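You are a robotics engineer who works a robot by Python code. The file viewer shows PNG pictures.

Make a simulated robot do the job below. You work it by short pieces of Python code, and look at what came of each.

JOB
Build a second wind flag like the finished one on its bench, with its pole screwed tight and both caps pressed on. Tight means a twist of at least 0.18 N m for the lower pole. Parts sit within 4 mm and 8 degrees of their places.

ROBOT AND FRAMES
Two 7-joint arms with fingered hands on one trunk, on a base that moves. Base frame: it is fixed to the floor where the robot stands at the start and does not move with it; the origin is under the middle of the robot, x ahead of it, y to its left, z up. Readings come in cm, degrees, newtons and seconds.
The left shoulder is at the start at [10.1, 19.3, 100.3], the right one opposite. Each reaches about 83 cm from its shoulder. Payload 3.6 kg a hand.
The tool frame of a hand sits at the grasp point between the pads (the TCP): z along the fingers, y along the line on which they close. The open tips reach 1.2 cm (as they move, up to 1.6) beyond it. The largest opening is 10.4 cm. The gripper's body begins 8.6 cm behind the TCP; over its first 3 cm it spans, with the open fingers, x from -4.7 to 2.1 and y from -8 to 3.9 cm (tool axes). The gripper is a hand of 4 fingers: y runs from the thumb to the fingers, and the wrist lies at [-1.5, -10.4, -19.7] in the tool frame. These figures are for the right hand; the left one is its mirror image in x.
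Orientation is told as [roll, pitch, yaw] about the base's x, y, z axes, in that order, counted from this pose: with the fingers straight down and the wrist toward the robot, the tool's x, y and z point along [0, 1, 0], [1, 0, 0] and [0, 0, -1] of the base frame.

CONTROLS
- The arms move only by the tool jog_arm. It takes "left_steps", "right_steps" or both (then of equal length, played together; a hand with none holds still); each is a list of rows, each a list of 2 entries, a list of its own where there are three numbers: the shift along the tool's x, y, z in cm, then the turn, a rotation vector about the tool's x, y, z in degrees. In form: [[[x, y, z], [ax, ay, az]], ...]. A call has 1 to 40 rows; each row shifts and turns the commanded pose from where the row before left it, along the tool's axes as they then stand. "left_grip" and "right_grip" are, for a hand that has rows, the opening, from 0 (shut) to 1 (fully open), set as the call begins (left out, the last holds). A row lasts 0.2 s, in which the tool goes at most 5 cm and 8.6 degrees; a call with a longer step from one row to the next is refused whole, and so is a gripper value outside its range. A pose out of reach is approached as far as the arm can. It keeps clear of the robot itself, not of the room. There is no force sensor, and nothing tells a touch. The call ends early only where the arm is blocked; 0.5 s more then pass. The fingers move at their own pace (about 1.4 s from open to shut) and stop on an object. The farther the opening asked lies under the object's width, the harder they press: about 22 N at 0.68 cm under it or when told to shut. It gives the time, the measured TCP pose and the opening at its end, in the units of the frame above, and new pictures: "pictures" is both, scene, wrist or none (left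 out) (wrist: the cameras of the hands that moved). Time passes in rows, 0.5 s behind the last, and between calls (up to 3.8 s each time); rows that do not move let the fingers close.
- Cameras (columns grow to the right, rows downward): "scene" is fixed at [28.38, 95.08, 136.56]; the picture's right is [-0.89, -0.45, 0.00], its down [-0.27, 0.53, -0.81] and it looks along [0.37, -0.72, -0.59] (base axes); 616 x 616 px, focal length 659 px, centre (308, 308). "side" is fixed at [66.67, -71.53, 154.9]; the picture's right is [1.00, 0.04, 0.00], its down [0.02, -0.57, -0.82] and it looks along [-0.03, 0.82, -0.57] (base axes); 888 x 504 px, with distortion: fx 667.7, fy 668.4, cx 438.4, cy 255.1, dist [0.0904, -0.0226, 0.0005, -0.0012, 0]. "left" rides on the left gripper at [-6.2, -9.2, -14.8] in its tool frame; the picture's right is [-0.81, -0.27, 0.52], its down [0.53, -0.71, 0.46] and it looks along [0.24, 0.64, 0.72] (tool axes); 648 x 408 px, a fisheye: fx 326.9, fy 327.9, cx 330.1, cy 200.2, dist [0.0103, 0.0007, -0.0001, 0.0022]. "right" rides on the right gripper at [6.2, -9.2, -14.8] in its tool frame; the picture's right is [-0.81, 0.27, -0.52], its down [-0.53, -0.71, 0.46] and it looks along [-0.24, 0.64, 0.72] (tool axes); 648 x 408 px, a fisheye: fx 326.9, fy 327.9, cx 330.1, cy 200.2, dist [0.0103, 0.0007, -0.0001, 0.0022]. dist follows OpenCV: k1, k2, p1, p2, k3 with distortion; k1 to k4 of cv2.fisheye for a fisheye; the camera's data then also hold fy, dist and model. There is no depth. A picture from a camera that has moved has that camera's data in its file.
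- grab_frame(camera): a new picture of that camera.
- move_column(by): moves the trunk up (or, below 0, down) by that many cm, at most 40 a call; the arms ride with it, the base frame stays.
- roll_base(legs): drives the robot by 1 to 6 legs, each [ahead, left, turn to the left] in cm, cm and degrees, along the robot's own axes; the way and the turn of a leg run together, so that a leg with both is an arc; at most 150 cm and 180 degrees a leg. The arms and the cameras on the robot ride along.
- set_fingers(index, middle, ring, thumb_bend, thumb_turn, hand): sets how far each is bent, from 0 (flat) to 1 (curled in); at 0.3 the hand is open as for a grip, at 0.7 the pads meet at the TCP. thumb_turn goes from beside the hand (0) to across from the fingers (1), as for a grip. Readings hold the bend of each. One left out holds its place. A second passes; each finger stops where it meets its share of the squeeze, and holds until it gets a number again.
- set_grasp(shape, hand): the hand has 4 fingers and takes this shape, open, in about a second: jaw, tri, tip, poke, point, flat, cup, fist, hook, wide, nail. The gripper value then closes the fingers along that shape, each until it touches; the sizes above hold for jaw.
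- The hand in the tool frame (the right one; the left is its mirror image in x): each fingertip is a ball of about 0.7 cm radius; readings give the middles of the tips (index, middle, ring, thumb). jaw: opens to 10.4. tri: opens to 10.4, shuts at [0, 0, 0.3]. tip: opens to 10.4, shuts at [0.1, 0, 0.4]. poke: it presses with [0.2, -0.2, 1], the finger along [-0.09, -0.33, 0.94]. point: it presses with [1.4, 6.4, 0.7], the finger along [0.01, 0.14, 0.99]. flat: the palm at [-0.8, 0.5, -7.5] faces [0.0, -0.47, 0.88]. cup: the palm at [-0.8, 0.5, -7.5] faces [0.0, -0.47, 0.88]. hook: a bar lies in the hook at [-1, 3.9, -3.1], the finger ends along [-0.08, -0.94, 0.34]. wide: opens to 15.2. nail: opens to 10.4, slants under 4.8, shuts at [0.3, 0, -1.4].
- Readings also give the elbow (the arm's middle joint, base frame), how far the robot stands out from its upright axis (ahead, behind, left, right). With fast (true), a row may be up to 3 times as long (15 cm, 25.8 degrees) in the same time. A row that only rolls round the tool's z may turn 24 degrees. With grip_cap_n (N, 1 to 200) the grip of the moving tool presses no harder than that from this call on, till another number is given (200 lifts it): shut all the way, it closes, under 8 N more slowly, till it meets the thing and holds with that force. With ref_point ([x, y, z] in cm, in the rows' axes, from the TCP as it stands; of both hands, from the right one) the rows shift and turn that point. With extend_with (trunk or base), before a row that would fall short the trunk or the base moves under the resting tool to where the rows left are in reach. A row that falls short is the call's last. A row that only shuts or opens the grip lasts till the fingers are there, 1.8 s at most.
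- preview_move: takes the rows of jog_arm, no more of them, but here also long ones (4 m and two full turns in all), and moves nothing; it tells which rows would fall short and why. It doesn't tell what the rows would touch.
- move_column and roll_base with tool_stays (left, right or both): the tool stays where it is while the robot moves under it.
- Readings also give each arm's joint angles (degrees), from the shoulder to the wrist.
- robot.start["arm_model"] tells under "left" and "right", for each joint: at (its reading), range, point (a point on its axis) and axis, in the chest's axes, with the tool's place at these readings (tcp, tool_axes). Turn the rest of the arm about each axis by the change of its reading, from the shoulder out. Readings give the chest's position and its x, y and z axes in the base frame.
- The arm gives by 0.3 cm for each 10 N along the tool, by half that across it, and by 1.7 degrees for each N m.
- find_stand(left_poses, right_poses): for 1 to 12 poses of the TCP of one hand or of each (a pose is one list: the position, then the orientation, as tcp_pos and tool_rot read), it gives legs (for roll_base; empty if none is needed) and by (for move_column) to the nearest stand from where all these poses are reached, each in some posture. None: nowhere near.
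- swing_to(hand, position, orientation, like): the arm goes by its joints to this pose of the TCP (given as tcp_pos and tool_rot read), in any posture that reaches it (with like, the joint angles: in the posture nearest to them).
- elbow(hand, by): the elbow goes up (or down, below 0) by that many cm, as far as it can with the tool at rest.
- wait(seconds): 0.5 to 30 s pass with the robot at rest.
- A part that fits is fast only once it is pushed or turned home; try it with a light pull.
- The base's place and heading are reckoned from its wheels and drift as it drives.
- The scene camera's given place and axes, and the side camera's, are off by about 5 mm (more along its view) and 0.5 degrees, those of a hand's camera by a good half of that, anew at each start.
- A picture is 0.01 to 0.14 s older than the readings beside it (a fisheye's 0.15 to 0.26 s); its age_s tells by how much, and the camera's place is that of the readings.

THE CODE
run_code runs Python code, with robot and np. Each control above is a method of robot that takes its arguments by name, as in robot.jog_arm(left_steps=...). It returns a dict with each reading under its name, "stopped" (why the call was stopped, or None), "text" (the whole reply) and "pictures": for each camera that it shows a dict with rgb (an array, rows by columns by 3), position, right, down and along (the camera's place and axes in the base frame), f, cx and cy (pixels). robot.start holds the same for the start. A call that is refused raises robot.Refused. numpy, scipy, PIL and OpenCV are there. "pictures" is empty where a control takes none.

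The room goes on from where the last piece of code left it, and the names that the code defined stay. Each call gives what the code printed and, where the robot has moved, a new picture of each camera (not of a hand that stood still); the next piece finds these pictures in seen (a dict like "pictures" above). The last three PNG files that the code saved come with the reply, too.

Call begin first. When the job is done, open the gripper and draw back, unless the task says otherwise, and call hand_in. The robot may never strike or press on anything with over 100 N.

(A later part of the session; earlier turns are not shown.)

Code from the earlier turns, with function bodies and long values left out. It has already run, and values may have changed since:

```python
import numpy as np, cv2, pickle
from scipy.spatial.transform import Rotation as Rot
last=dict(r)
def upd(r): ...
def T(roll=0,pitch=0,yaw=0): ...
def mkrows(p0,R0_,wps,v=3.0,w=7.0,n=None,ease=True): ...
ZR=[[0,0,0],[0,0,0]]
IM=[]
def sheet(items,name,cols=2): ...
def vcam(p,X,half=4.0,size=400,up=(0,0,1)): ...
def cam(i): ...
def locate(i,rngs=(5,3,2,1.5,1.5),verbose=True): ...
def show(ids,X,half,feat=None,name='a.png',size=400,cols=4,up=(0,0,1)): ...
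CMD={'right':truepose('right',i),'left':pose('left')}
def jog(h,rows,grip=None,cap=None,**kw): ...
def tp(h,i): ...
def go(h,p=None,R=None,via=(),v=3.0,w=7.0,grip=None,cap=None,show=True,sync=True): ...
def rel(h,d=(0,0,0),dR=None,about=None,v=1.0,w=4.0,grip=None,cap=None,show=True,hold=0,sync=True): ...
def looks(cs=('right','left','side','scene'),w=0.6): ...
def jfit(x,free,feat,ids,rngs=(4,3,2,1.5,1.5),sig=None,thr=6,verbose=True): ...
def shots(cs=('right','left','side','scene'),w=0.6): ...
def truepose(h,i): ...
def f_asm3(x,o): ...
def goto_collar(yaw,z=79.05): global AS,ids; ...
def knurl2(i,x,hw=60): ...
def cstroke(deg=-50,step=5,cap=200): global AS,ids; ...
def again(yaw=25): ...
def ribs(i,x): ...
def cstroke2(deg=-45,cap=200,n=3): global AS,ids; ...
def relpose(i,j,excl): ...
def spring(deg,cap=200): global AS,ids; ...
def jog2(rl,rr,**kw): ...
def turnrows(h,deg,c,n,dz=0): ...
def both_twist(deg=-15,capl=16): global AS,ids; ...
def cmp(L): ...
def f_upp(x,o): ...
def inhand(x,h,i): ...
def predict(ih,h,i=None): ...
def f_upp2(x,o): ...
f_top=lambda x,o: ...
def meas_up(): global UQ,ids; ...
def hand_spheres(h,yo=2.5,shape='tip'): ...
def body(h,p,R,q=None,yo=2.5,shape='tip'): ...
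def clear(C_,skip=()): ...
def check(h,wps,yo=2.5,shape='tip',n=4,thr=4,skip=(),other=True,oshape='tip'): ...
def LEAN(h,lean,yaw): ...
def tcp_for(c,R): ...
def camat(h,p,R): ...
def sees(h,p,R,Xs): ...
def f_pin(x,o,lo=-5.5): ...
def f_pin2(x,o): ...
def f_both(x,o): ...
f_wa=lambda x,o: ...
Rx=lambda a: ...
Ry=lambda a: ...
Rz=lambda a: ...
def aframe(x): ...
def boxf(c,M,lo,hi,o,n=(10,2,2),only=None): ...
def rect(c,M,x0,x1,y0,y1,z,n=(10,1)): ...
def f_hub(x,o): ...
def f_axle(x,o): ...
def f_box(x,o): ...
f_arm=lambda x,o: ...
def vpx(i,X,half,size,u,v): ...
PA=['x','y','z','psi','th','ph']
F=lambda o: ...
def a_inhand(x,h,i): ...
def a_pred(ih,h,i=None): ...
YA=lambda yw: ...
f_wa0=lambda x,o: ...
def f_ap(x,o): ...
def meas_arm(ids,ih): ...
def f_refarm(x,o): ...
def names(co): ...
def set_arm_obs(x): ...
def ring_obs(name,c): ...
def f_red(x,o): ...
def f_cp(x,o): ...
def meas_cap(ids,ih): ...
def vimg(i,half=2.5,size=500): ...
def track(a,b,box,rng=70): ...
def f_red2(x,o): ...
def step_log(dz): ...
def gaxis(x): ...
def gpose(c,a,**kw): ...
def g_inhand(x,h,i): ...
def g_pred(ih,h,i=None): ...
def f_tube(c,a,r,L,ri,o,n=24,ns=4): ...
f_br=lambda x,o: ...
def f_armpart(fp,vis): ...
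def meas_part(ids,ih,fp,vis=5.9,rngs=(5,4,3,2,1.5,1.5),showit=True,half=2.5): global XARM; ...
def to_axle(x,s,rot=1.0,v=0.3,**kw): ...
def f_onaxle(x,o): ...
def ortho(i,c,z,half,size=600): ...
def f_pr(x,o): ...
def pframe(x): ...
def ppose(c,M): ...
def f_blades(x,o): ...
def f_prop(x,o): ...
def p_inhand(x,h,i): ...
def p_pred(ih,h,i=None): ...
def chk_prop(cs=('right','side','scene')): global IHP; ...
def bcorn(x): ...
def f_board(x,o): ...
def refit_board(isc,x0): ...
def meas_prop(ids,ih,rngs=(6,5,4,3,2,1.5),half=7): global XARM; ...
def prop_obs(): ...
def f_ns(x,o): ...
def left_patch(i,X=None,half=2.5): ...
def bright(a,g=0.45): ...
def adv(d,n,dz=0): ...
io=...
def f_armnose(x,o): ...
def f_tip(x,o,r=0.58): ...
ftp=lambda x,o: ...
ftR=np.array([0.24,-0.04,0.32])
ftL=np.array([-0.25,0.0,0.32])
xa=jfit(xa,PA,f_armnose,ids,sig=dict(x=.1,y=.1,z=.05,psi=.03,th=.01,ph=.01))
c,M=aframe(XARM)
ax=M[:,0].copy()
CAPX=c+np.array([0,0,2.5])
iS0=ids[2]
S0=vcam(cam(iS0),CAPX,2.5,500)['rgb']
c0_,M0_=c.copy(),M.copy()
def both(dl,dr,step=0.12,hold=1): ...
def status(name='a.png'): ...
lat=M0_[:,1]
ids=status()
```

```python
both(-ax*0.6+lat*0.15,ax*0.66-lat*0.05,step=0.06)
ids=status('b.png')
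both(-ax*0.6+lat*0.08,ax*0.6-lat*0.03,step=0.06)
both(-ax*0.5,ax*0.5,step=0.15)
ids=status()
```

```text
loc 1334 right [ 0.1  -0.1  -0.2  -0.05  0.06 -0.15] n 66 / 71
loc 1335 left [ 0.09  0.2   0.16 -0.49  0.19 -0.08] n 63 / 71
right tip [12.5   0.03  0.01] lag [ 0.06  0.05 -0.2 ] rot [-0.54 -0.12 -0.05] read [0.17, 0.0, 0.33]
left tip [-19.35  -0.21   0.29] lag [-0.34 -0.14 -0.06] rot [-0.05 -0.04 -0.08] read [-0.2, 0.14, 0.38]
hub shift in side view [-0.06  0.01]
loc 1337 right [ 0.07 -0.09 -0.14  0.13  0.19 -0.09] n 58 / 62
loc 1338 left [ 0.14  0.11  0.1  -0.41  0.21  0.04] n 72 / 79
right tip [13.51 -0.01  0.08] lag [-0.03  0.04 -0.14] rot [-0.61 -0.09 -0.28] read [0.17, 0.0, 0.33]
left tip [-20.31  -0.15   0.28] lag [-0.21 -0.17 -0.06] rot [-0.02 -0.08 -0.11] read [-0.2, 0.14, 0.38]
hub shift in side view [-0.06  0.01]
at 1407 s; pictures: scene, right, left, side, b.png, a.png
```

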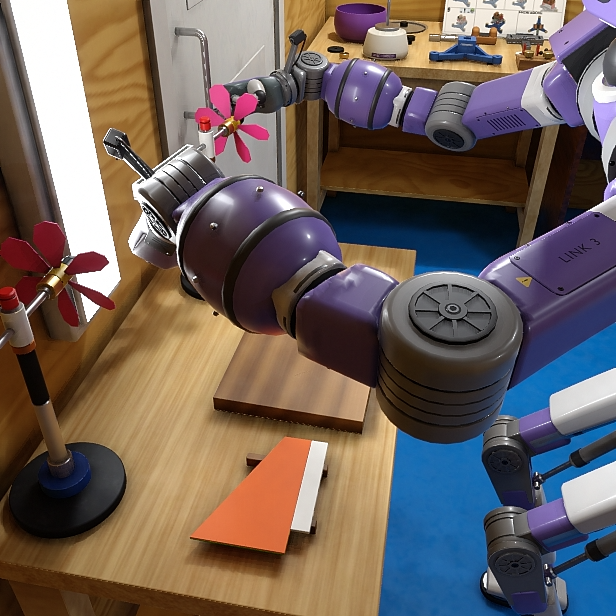

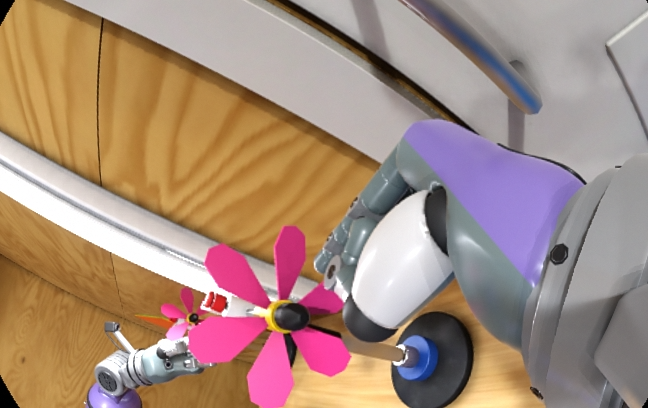

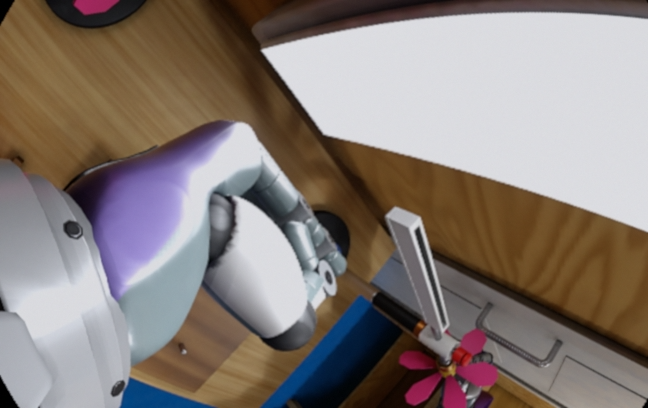

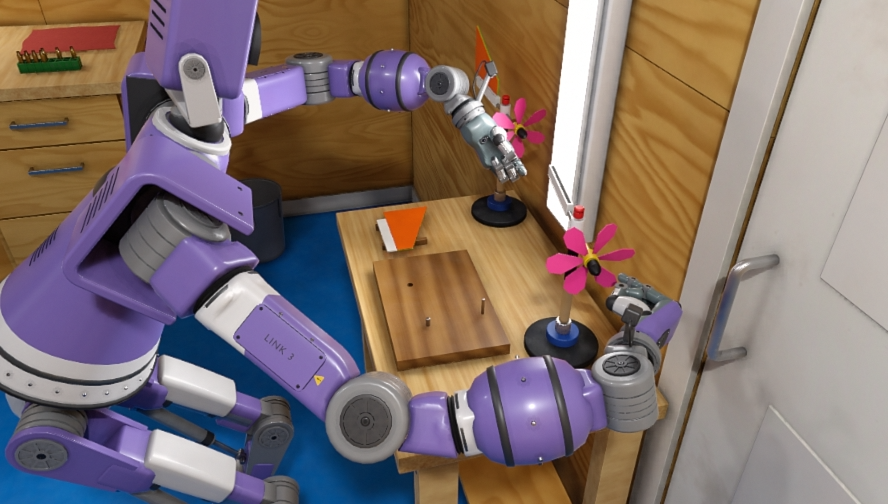

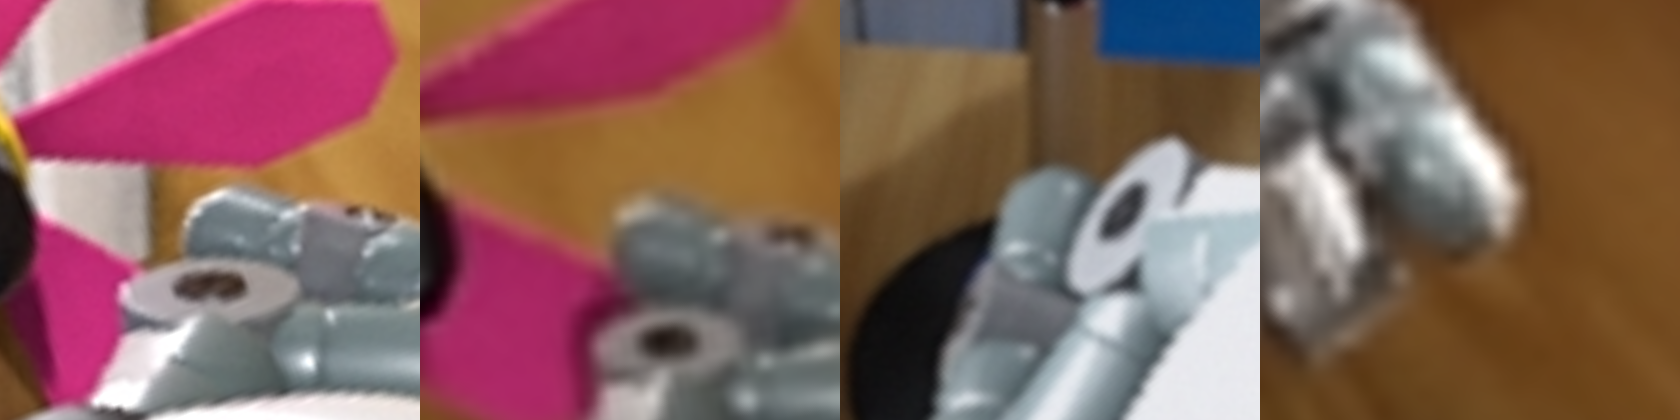

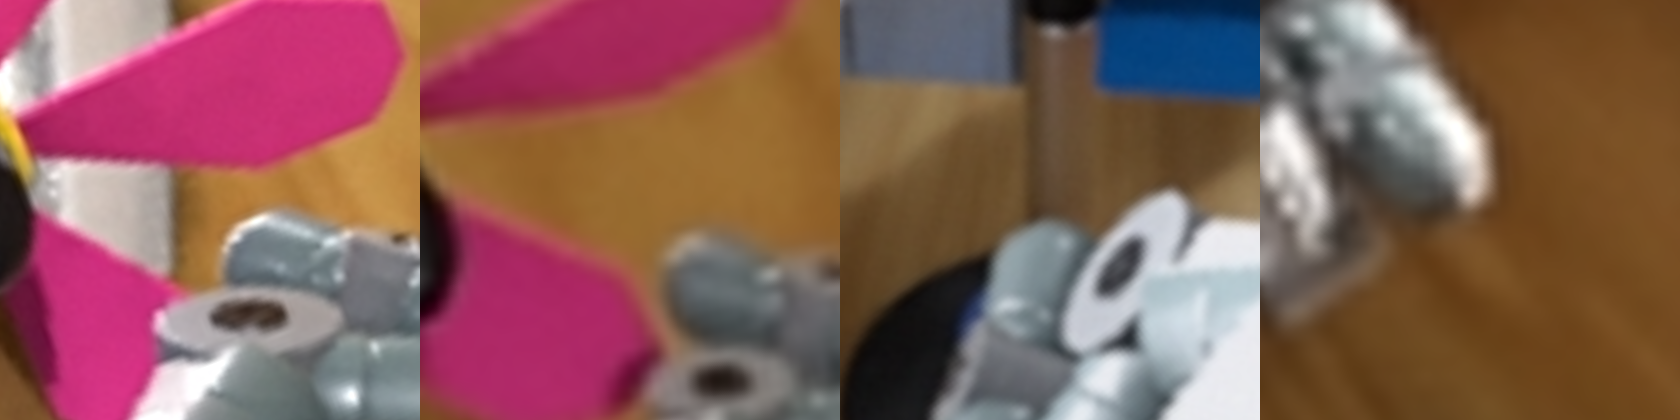

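```python
ids=looks()
best=None
for ps in (-98,-100,-102,-104):
    b=io.StringIO()
    for i in ids: locate(i,verbose=False)
    xx=jfit(dict(xa,psi=np.radians(ps),sn=9.6),PA+['sn'],f_armnose,ids,rngs=(6,4,3,2,1.5,1.5),sig=dict(x=.1,y=.1,z=.05,psi=.05,th=.01,ph=.01,sn=.1))
    print(ps,np.degrees(xx['psi']))
    if ps==-102: best=xx
cc,MM=aframe(best)
show(ids,cc+MM[:,0]*-3,17,lambda o:f_armnose(best,o),name='a.png',size=800,cols=2)
```

```text
loc 1340 right [ 0.07 -0.09 -0.13  0.12  0.18 -0.12] n 58 / 61
loc 1341 left [ 0.15  0.11  0.1  -0.4   0.21  0.05] n 71 / 79
{'x': 86.608, 'y': -7.085, 'z': 98.875, 'psi': -1.756, 'th': -0.007, 'ph': 0.005, 'sn': 9.66} sd 0.046 med 0.25 n 922 / 1170
-98 -100.62480569736091
{'x': 86.626, 'y': -7.108, 'z': 98.839, 'psi': -1.755, 'th': -0.004, 'ph': 0.007, 'sn': 9.703} sd 0.041 med 0.25 n 921 / 1165
-100 -100.55184352026386
{'x': 86.624, 'y': -7.11, 'z': 98.838, 'psi': -1.755, 'th': -0.004, 'ph': 0.005, 'sn': 9.701} sd 0.041 med 0.25 n 915 / 1160
-102 -100.55259333631227
{'x': 86.644, 'y': -7.172, 'z': 98.862, 'psi': -1.768, 'th': -0.008, 'ph': -0.018, 'sn': 9.585} sd 0.049 med 0.29 n 774 / 1123
-104 -101.30872664781221
at 1408 s; pictures: scene, side, a.png
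```

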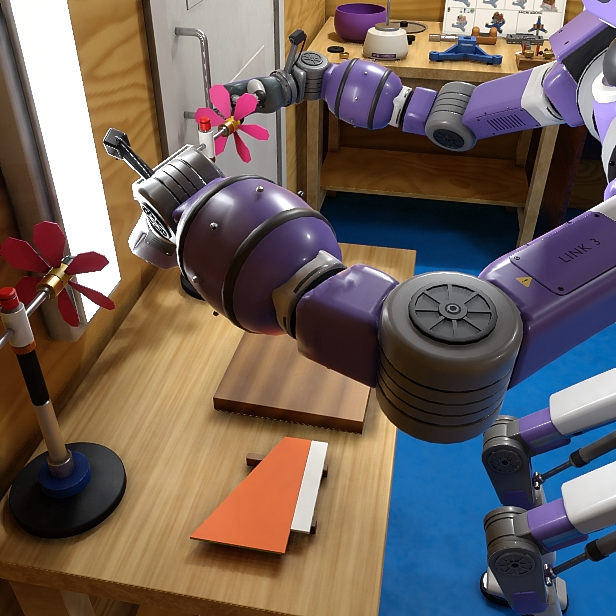

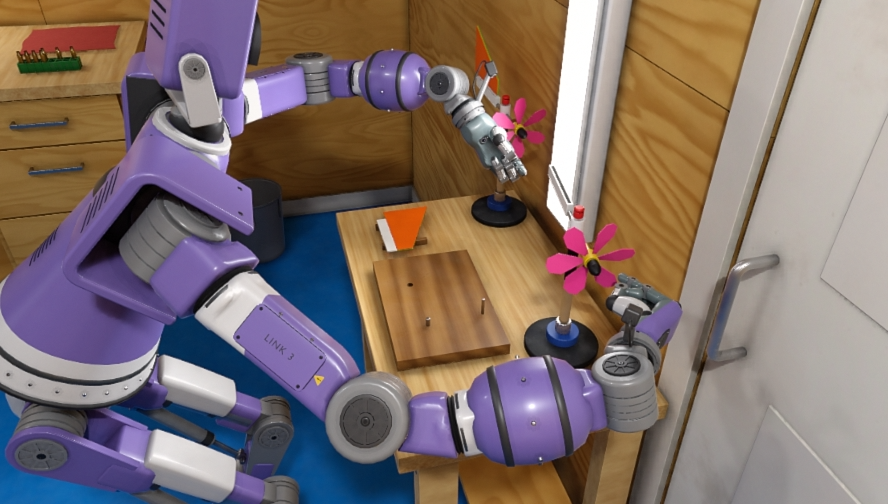

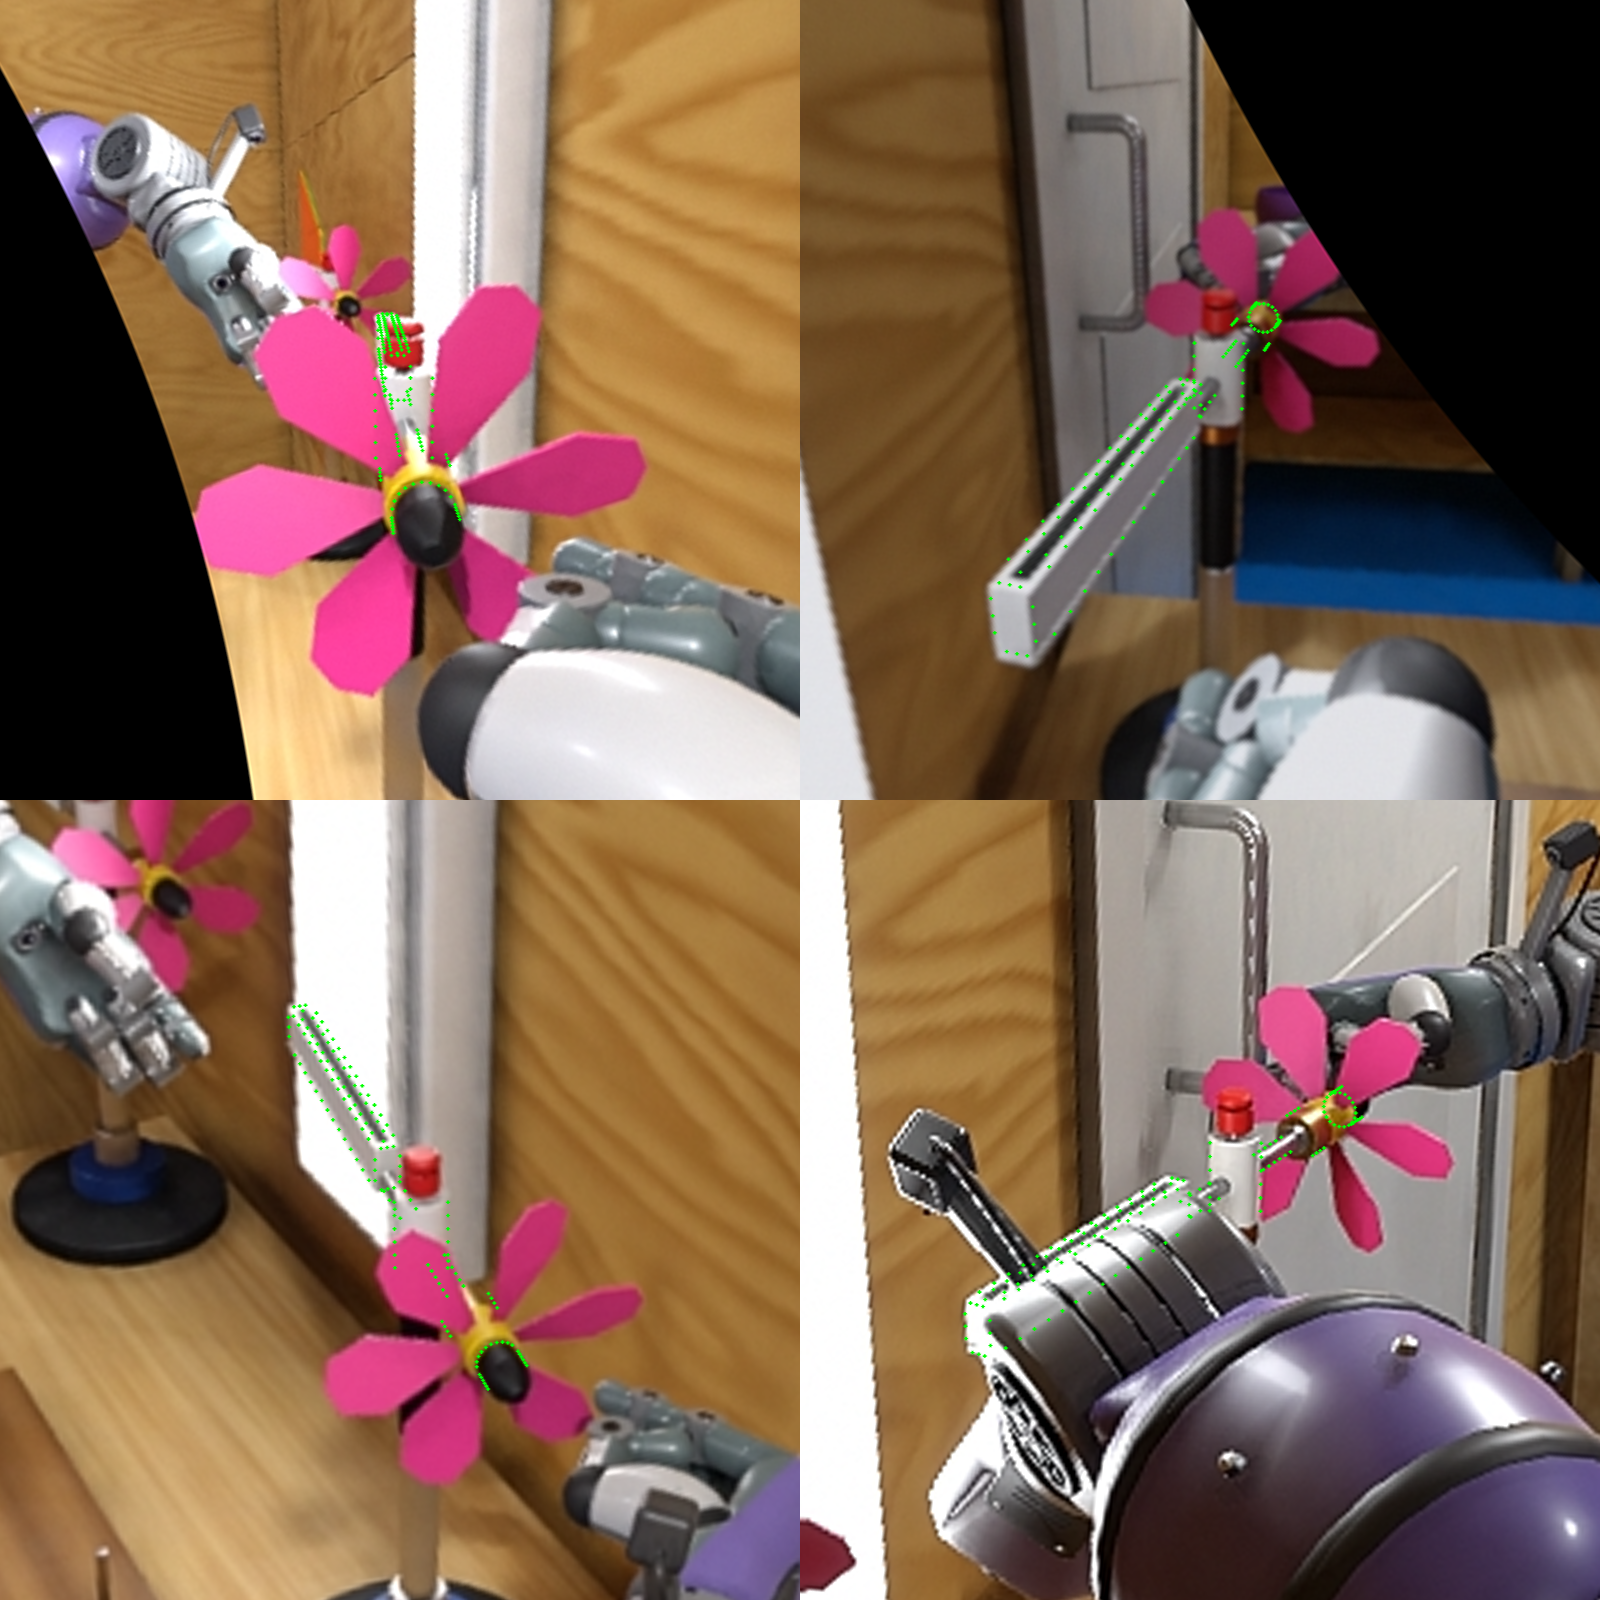

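```python
for i in ids: locate(i,verbose=False)
xa=jfit(dict(xa,psi=np.radians(-100.5),sn=9.65),PA+['sn'],f_armnose,ids,rngs=(4,3,2,1.5,1.5),sig=dict(x=.1,y=.1,z=.05,psi=.05,th=.01,ph=.01,sn=.1))
XARM={k:xa[k] for k in PA}; c,M=aframe(XARM); ax=M[:,0].copy(); set_arm_obs(XARM); psi=np.degrees(XARM['psi'])
rel('left',(-1.2,1.0,0.3),v=0.6)
RG=Rz(psi+90)@Ry(10)@T(roll=90)
pg=c+ax*9.65-RG@np.array([0.03,-0.15,1.3]); print(pg)
go('right',pg+ax*4.2,RG,via=[(CMD['right'][0]+np.array([-0.3,-1.0,0]),CMD['right'][1])],v=1.0,w=3)
upd(robot.set_grasp(shape='tri',hand='right'))
jog('right',[ZR]*7,grip=0.27,cap=10); print(last['right_fingertips'])
go('right',pg+ax*1.6+np.array([0,0,0.15]),RG,v=0.8)
ids=looks()
xa=jfit(xa,PA+['sn'],f_armnose,ids,rngs=(4,3,2,1.5,1.5),sig=dict(x=.1,y=.1,z=.05,psi=.03,th=.01,ph=.01,sn=.1))
XARM={k:xa[k] for k in PA}; c,M=aframe(XARM); ax=M[:,0].copy()
p,R=tp('right',ids[0]); print('TCP in arm frame',M.T@(p-c))
show(ids,c+ax*11,3.5,lambda o:f_armnose(xa,o),name='a.png',size=450,cols=4)
```

```text
{'x': 86.63, 'y': -7.099, 'z': 98.835, 'psi': -1.755, 'th': -0.004, 'ph': 0.007, 'sn': 9.704} sd 0.041 med 0.25 n 917 / 1165
left p [83.66 14.87 99.11] rpy [-75.9  58.6  20.5] w 0.03 q [111.5  54.2 -76.   93.9 105.7 -47.4 112.4] elb [ 50.39  48.08 107.3 ]
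[ 84.77 -17.89  98.81]
right p [ 83.97 -21.96  98.71] rpy [ 89.2   9.8 -10.8] w 0.0 q [ 59.2  50.4 -10.4  83.9 116.7 -45.9  35.6] elb [ 41.84 -37.77  93.34]
[[0.86, 2.12, 0.46], [-0.87, 2.08, 0.41], [-2.52, -0.75, -5.54], [-0.04, -2.13, 0.23]]
right p [ 84.53 -19.22  98.68] rpy [ 89.2   9.8 -10.6] w 2.79 q [ 60.2  49.2 -13.   86.5 113.5 -42.6  38.8] elb [ 42.13 -37.56  93.22]
loc 1344 right [ 0.14 -0.13 -0.19  0.13  0.03  0.1 ] n 99 / 117
loc 1345 left [ 0.11  0.18  0.18 -0.42  0.18  0.02] n 79 / 88
{'x': 86.603, 'y': -7.102, 'z': 98.867, 'psi': -1.759, 'th': -0.008, 'ph': 0.013, 'sn': 9.699} sd 0.043 med 0.24 n 957 / 1186
right true [ 84.64 -19.61  98.76] [ 89.42   9.97 -10.69] true-cmd [ 0.16 -0.14 -0.21] [-0.57  0.08 -0.05]
TCP in arm frame [12.65  0.4  -0.22]
at 1416 s; pictures: scene, right, left, side, a.png
```

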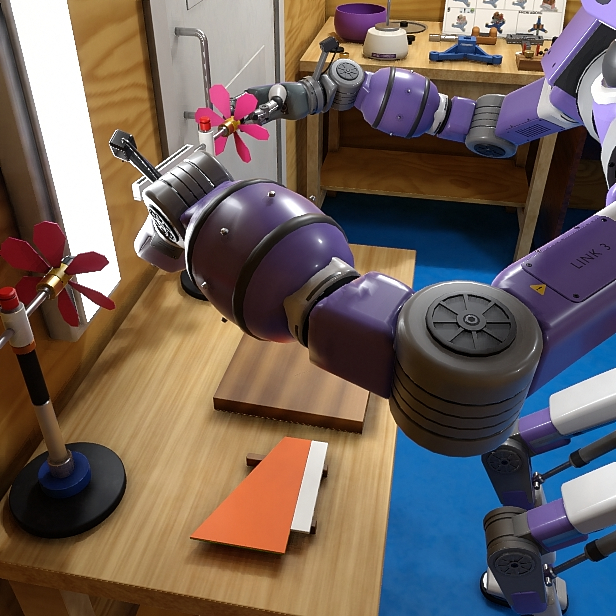

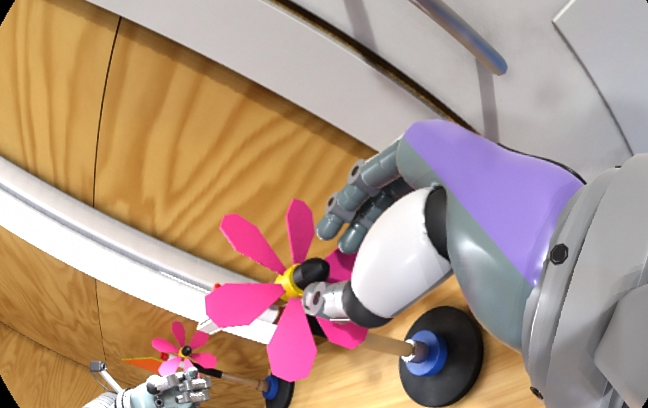

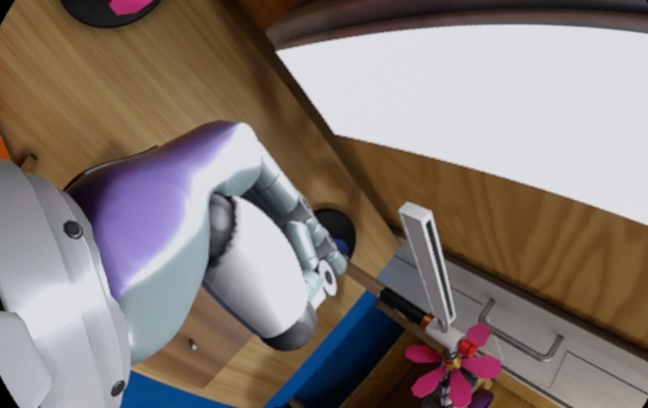

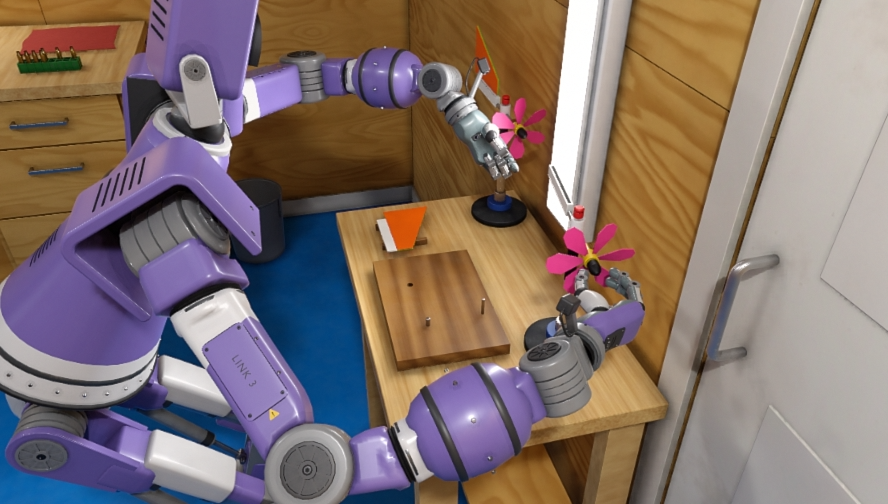

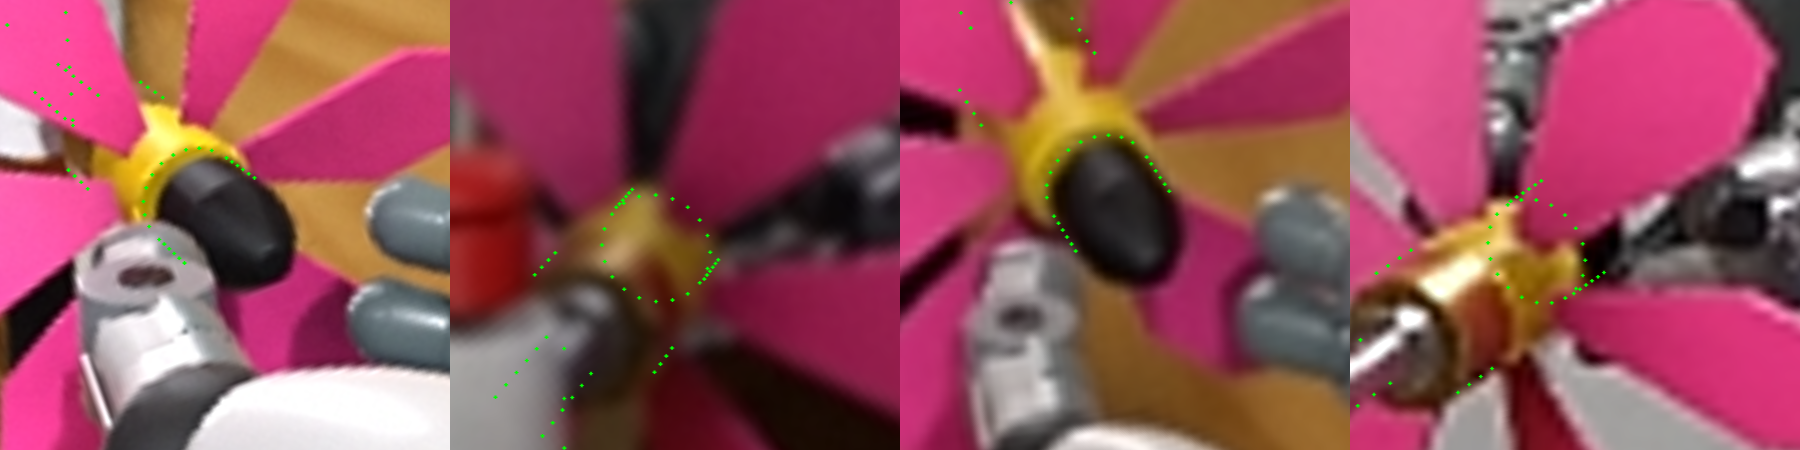

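```python
rel('right',M@np.array([11.0-12.65,0.22-0.4,0.14]),v=0.4,show=False,sync=False,hold=1)
jog('right',[ZR]*9,grip=0.0,cap=7); print(last['right_fingertips'])
jog('right',[ZR]*3,grip=0.0,cap=10); print(last['right_fingertips'])
ids=looks(); p,R=tp('right',ids[0]); print('TCP in arm frame',M.T@(p-c))
def pulltest(steps,d=0.12):
    i0=shots(('right','side','scene'),w=0.5); X1=c+ax*9.6; X2=c+np.array([0,0,2.5])
    A1=vcam(cam(i0[1]),X1,2.5,500)['rgb']; A2=vcam(cam(i0[1]),X2,2.5,500)['rgb']; A3=vcam(cam(i0[2]),X2,2.5,500)['rgb']
    Rr=[vcam(cam(i0[0]),X1,2.5,400)['rgb']]; c0=cam(i0[0]); Ss=[cv2.resize(A1,(400,400))]
    for k in range(steps):
        rel('right',ax*d,v=0.1,show=False,sync=False,hold=1)
        i=shots(('right','side','scene'),w=0.5)
        B1=vcam(cam(i[1]),X1,2.5,500)['rgb']; B2=vcam(cam(i[1]),X2,2.5,500)['rgb']; B3=vcam(cam(i[2]),X2,2.5,500)['rgb']
        Rr.append(vcam(dict(c0,rgb=IM[i[0]]['rgb']),X1,2.5,400)['rgb']); Ss.append(cv2.resize(B1,(400,400)))
        th=track(A2,B2,(170,120,330,380),rng=60); th2=track(A3,B3,(170,120,330,380),rng=60)
        print(k,'cap side',th,'scene',th2,'nose side',track(A1,B1,(230,230,380,400),rng=60),'prop',track(A1,B1,(120,90,330,220),rng=60))
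        if np.linalg.norm(th)>0.1: break
    sheet(Rr+Ss,'a.png',len(Rr)); return k+1
n=pulltest(4)
```

```text
[[0.73, 0.92, 0.42], [-0.78, 1.11, 0.42], [-2.45, -0.48, -6.43], [0.07, -1.59, 0.23]]
[[0.87, 0.82, 0.37], [-0.93, 1.09, 0.39], [-2.43, -0.35, -6.48], [0.07, -1.5, 0.32]]
loc 1348 right [ 0.15 -0.11 -0.26  0.1  -0.01  0.17] n 90 / 107
loc 1349 left [ 0.11  0.18  0.17 -0.43  0.2   0.02] n 78 / 86
right true [ 84.69 -17.86  98.91] [ 89.43   9.76 -10.69] true-cmd [ 0.08 -0.05 -0.18] [-0.6  -0.13 -0.06]
TCP in arm frame [10.92  0.13 -0.04]
0 cap side [-0. -0.] scene [0.   0.01] nose side [ 0.04 -0.01] prop [ 0.02 -0.01]
1 cap side [-0.   -0.01] scene [0.02 0.02] nose side [ 0.02 -0.05] prop [ 0.01 -0.04]
2 cap side [-0.   -0.01] scene [0.02 0.02] nose side [ 0.02 -0.05] prop [ 0.   -0.04]
3 cap side [ 0.01 -0.02] scene [0.03 0.03] nose side [-0.03 -0.1 ] prop [-0.03 -0.07]
at 1429 s; pictures: scene, right, side, a.png
```

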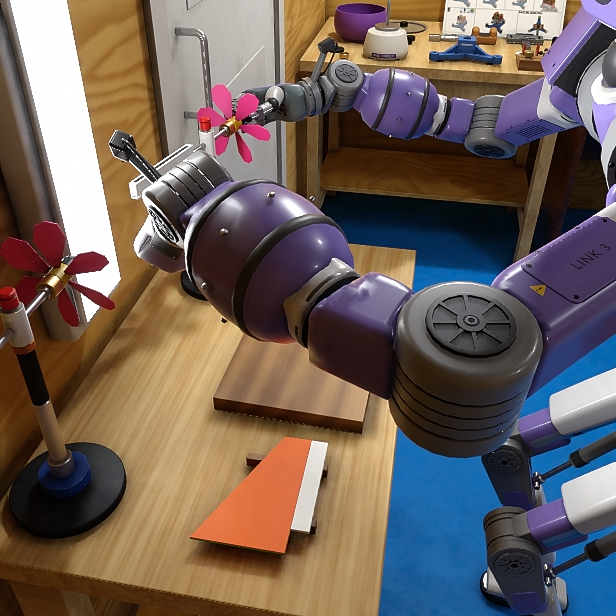

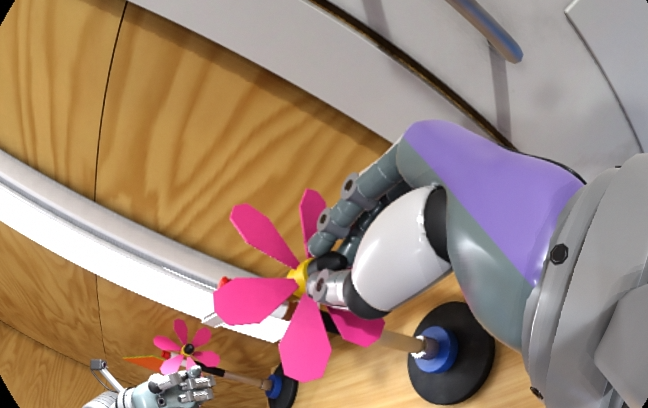

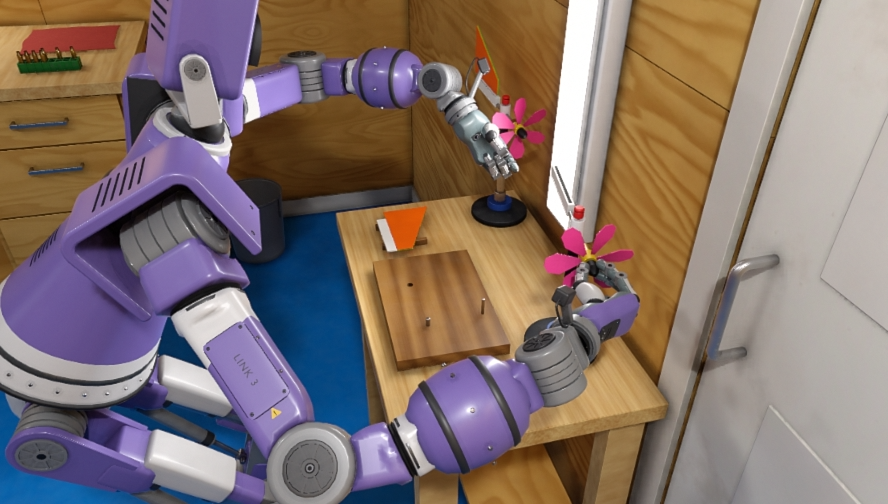

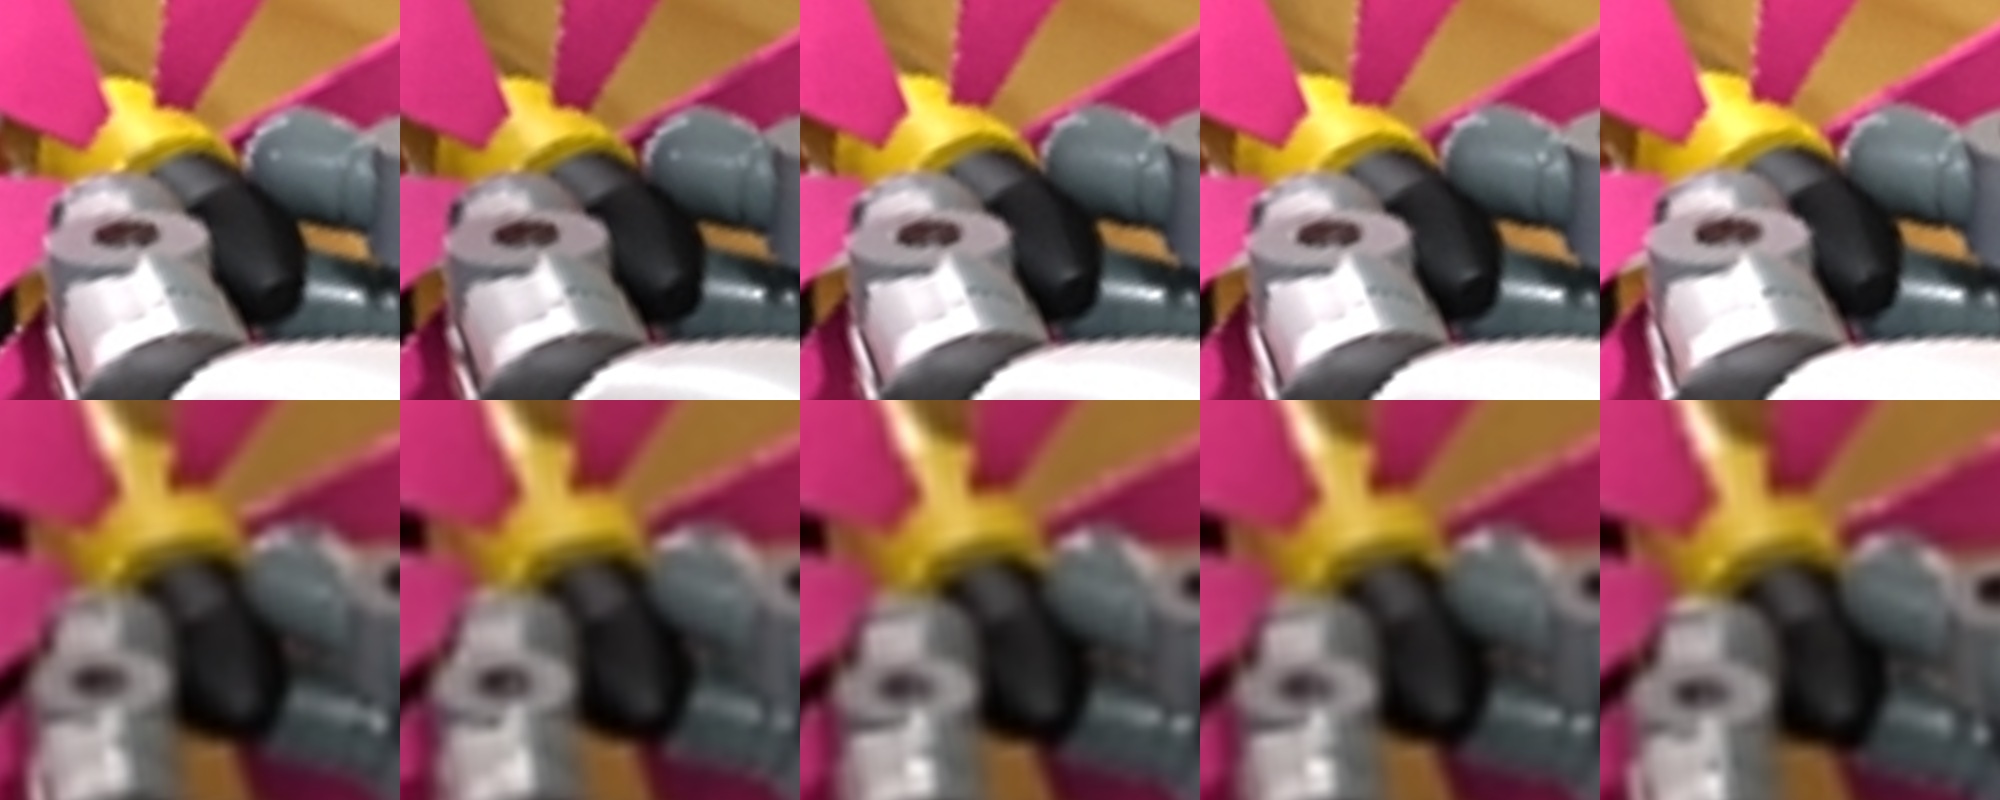

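```python
ids=looks(('right','side')); p,R=tp('right',ids[0]); print('TCP in arm frame',M.T@(p-c))
n2=pulltest(4)
ids=looks(('right','side')); p,R=tp('right',ids[0]); print('TCP in arm frame',M.T@(p-c)); print(last['right_fingertips'])
```

```text
loc 1367 right [ 0.07 -0.15 -0.16  0.24 -0.15  0.04] n 86 / 107
right true [ 84.54 -18.01  98.83] [ 89.44   9.66 -10.64] true-cmd [ 0.02  0.27 -0.27] [-0.6  -0.24 -0.01]
TCP in arm frame [11.1   0.01 -0.13]
0 cap side [ 0.04 -0.03] scene [0.07 0.06] nose side [ 0.03 -0.08] prop [ 0.04 -0.07]
1 cap side [ 0.07 -0.08] scene [0.13 0.13] nose side [ 0.03 -0.16] prop [ 0.05 -0.16]
loc 1378 right [ 0.19 -0.13 -0.12  0.18 -0.05  0.17] n 88 / 110
right true [ 84.51 -18.26  98.85] [ 89.36   9.77 -10.61] true-cmd [ 0.04  0.26 -0.25] [-0.66 -0.11  0.03]
TCP in arm frame [11.35  0.03 -0.11]
[[0.87, 0.82, 0.37], [-0.75, 1.17, 0.31], [-2.43, -0.35, -6.48], [0.11, -1.46, 0.31]]
at 1433 s; pictures: scene, side, a.png
```

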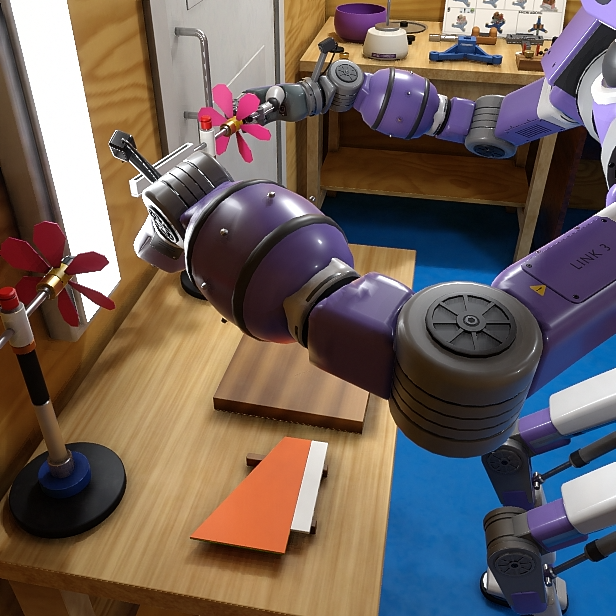

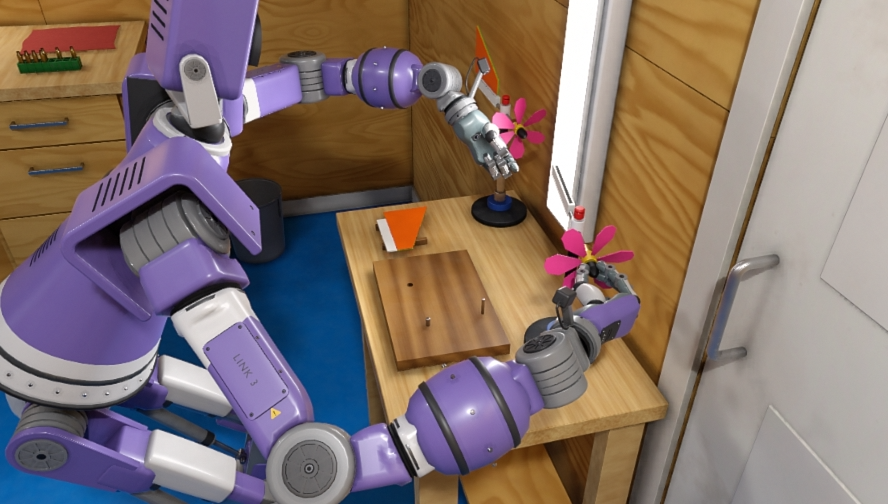

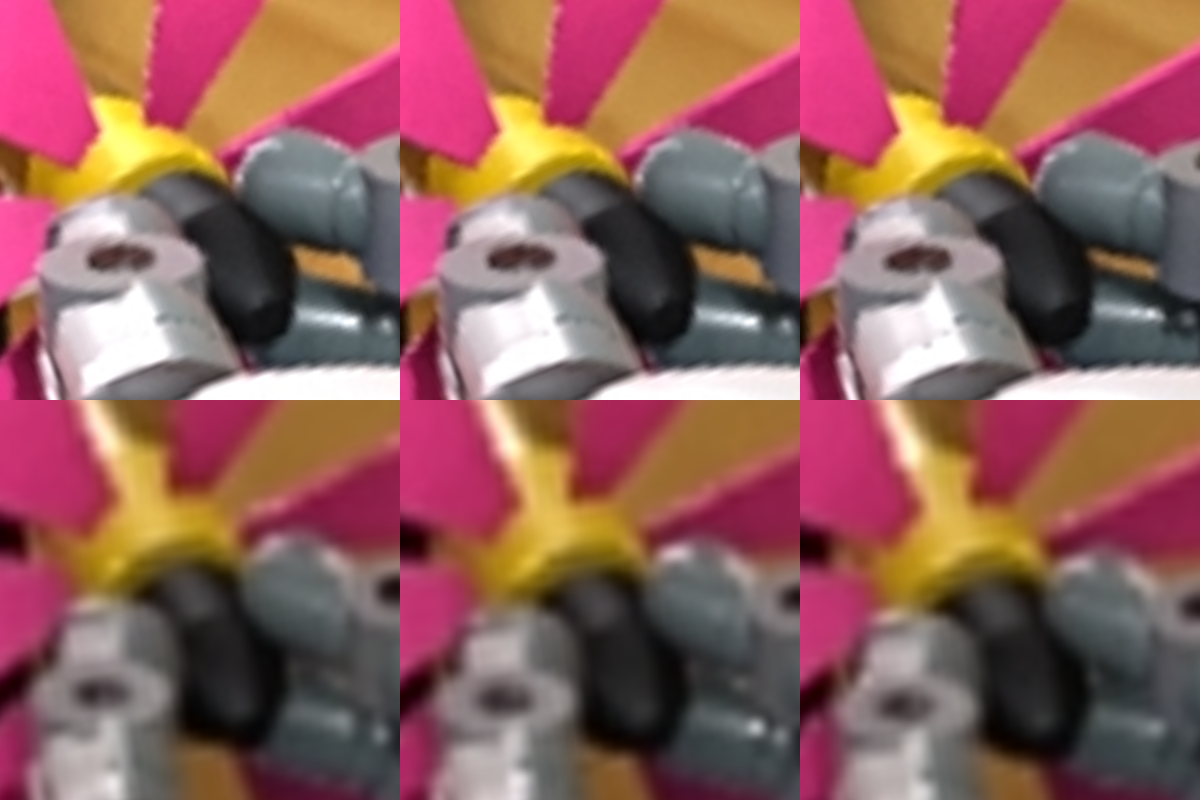

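```python
i0=shots(('right','side','scene'),w=0.5); X1=c+ax*9.6; X2=c+np.array([0,0,2.5]); cr0=cam(i0[0])
A1=vcam(cam(i0[1]),X1,2.5,500)['rgb']; A2=vcam(cam(i0[1]),X2,2.5,500)['rgb']; A3=vcam(cam(i0[2]),X2,2.5,500)['rgb']
p0,Rr=CMD['right']; cn=p0+Rr@np.array([0.03,-0.2,0])
wps=[]
for k in range(3):
    for sgn in (1,-1):
        dR=Rot.from_rotvec(ax*np.radians(5*sgn)).as_matrix()
        wps.append((cn+dR@(p0-cn)+np.array([0,0,0.15*sgn]),dR@Rr))
wps.append((p0,Rr))
rows=mkrows(p0,Rr,wps,v=1,w=2.5,ease=False); print(len(rows))
jog('right',rows+[ZR])
i=shots(('right','side','scene'),w=0.5)
B1=vcam(cam(i[1]),X1,2.5,500)['rgb']; B2=vcam(cam(i[1]),X2,2.5,500)['rgb']; B3=vcam(cam(i[2]),X2,2.5,500)['rgb']
print('cap side',track(A2,B2,(170,120,330,380),rng=60),'scene',track(A3,B3,(170,120,330,380),rng=60),'nose side',track(A1,B1,(230,230,380,400),rng=60),'prop',track(A1,B1,(120,90,330,220),rng=60))
sheet([vcam(cr0,X1,2.5,500)['rgb'],vcam(dict(cr0,rgb=IM[i[0]]['rgb']),X1,2.5,500)['rgb'],A1,B1],'a.png',4); print(last['right_fingertips'])
```

```text
24
cap side [-0.01  0.01] scene [-0.01 -0.02] nose side [0.05 0.  ] prop [0.02 0.02]
[[0.87, 0.82, 0.37], [-0.78, 0.98, 0.28], [-2.43, -0.35, -6.48], [0.11, -1.46, 0.31]]
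at 1439 s; pictures: scene, side, a.png
```

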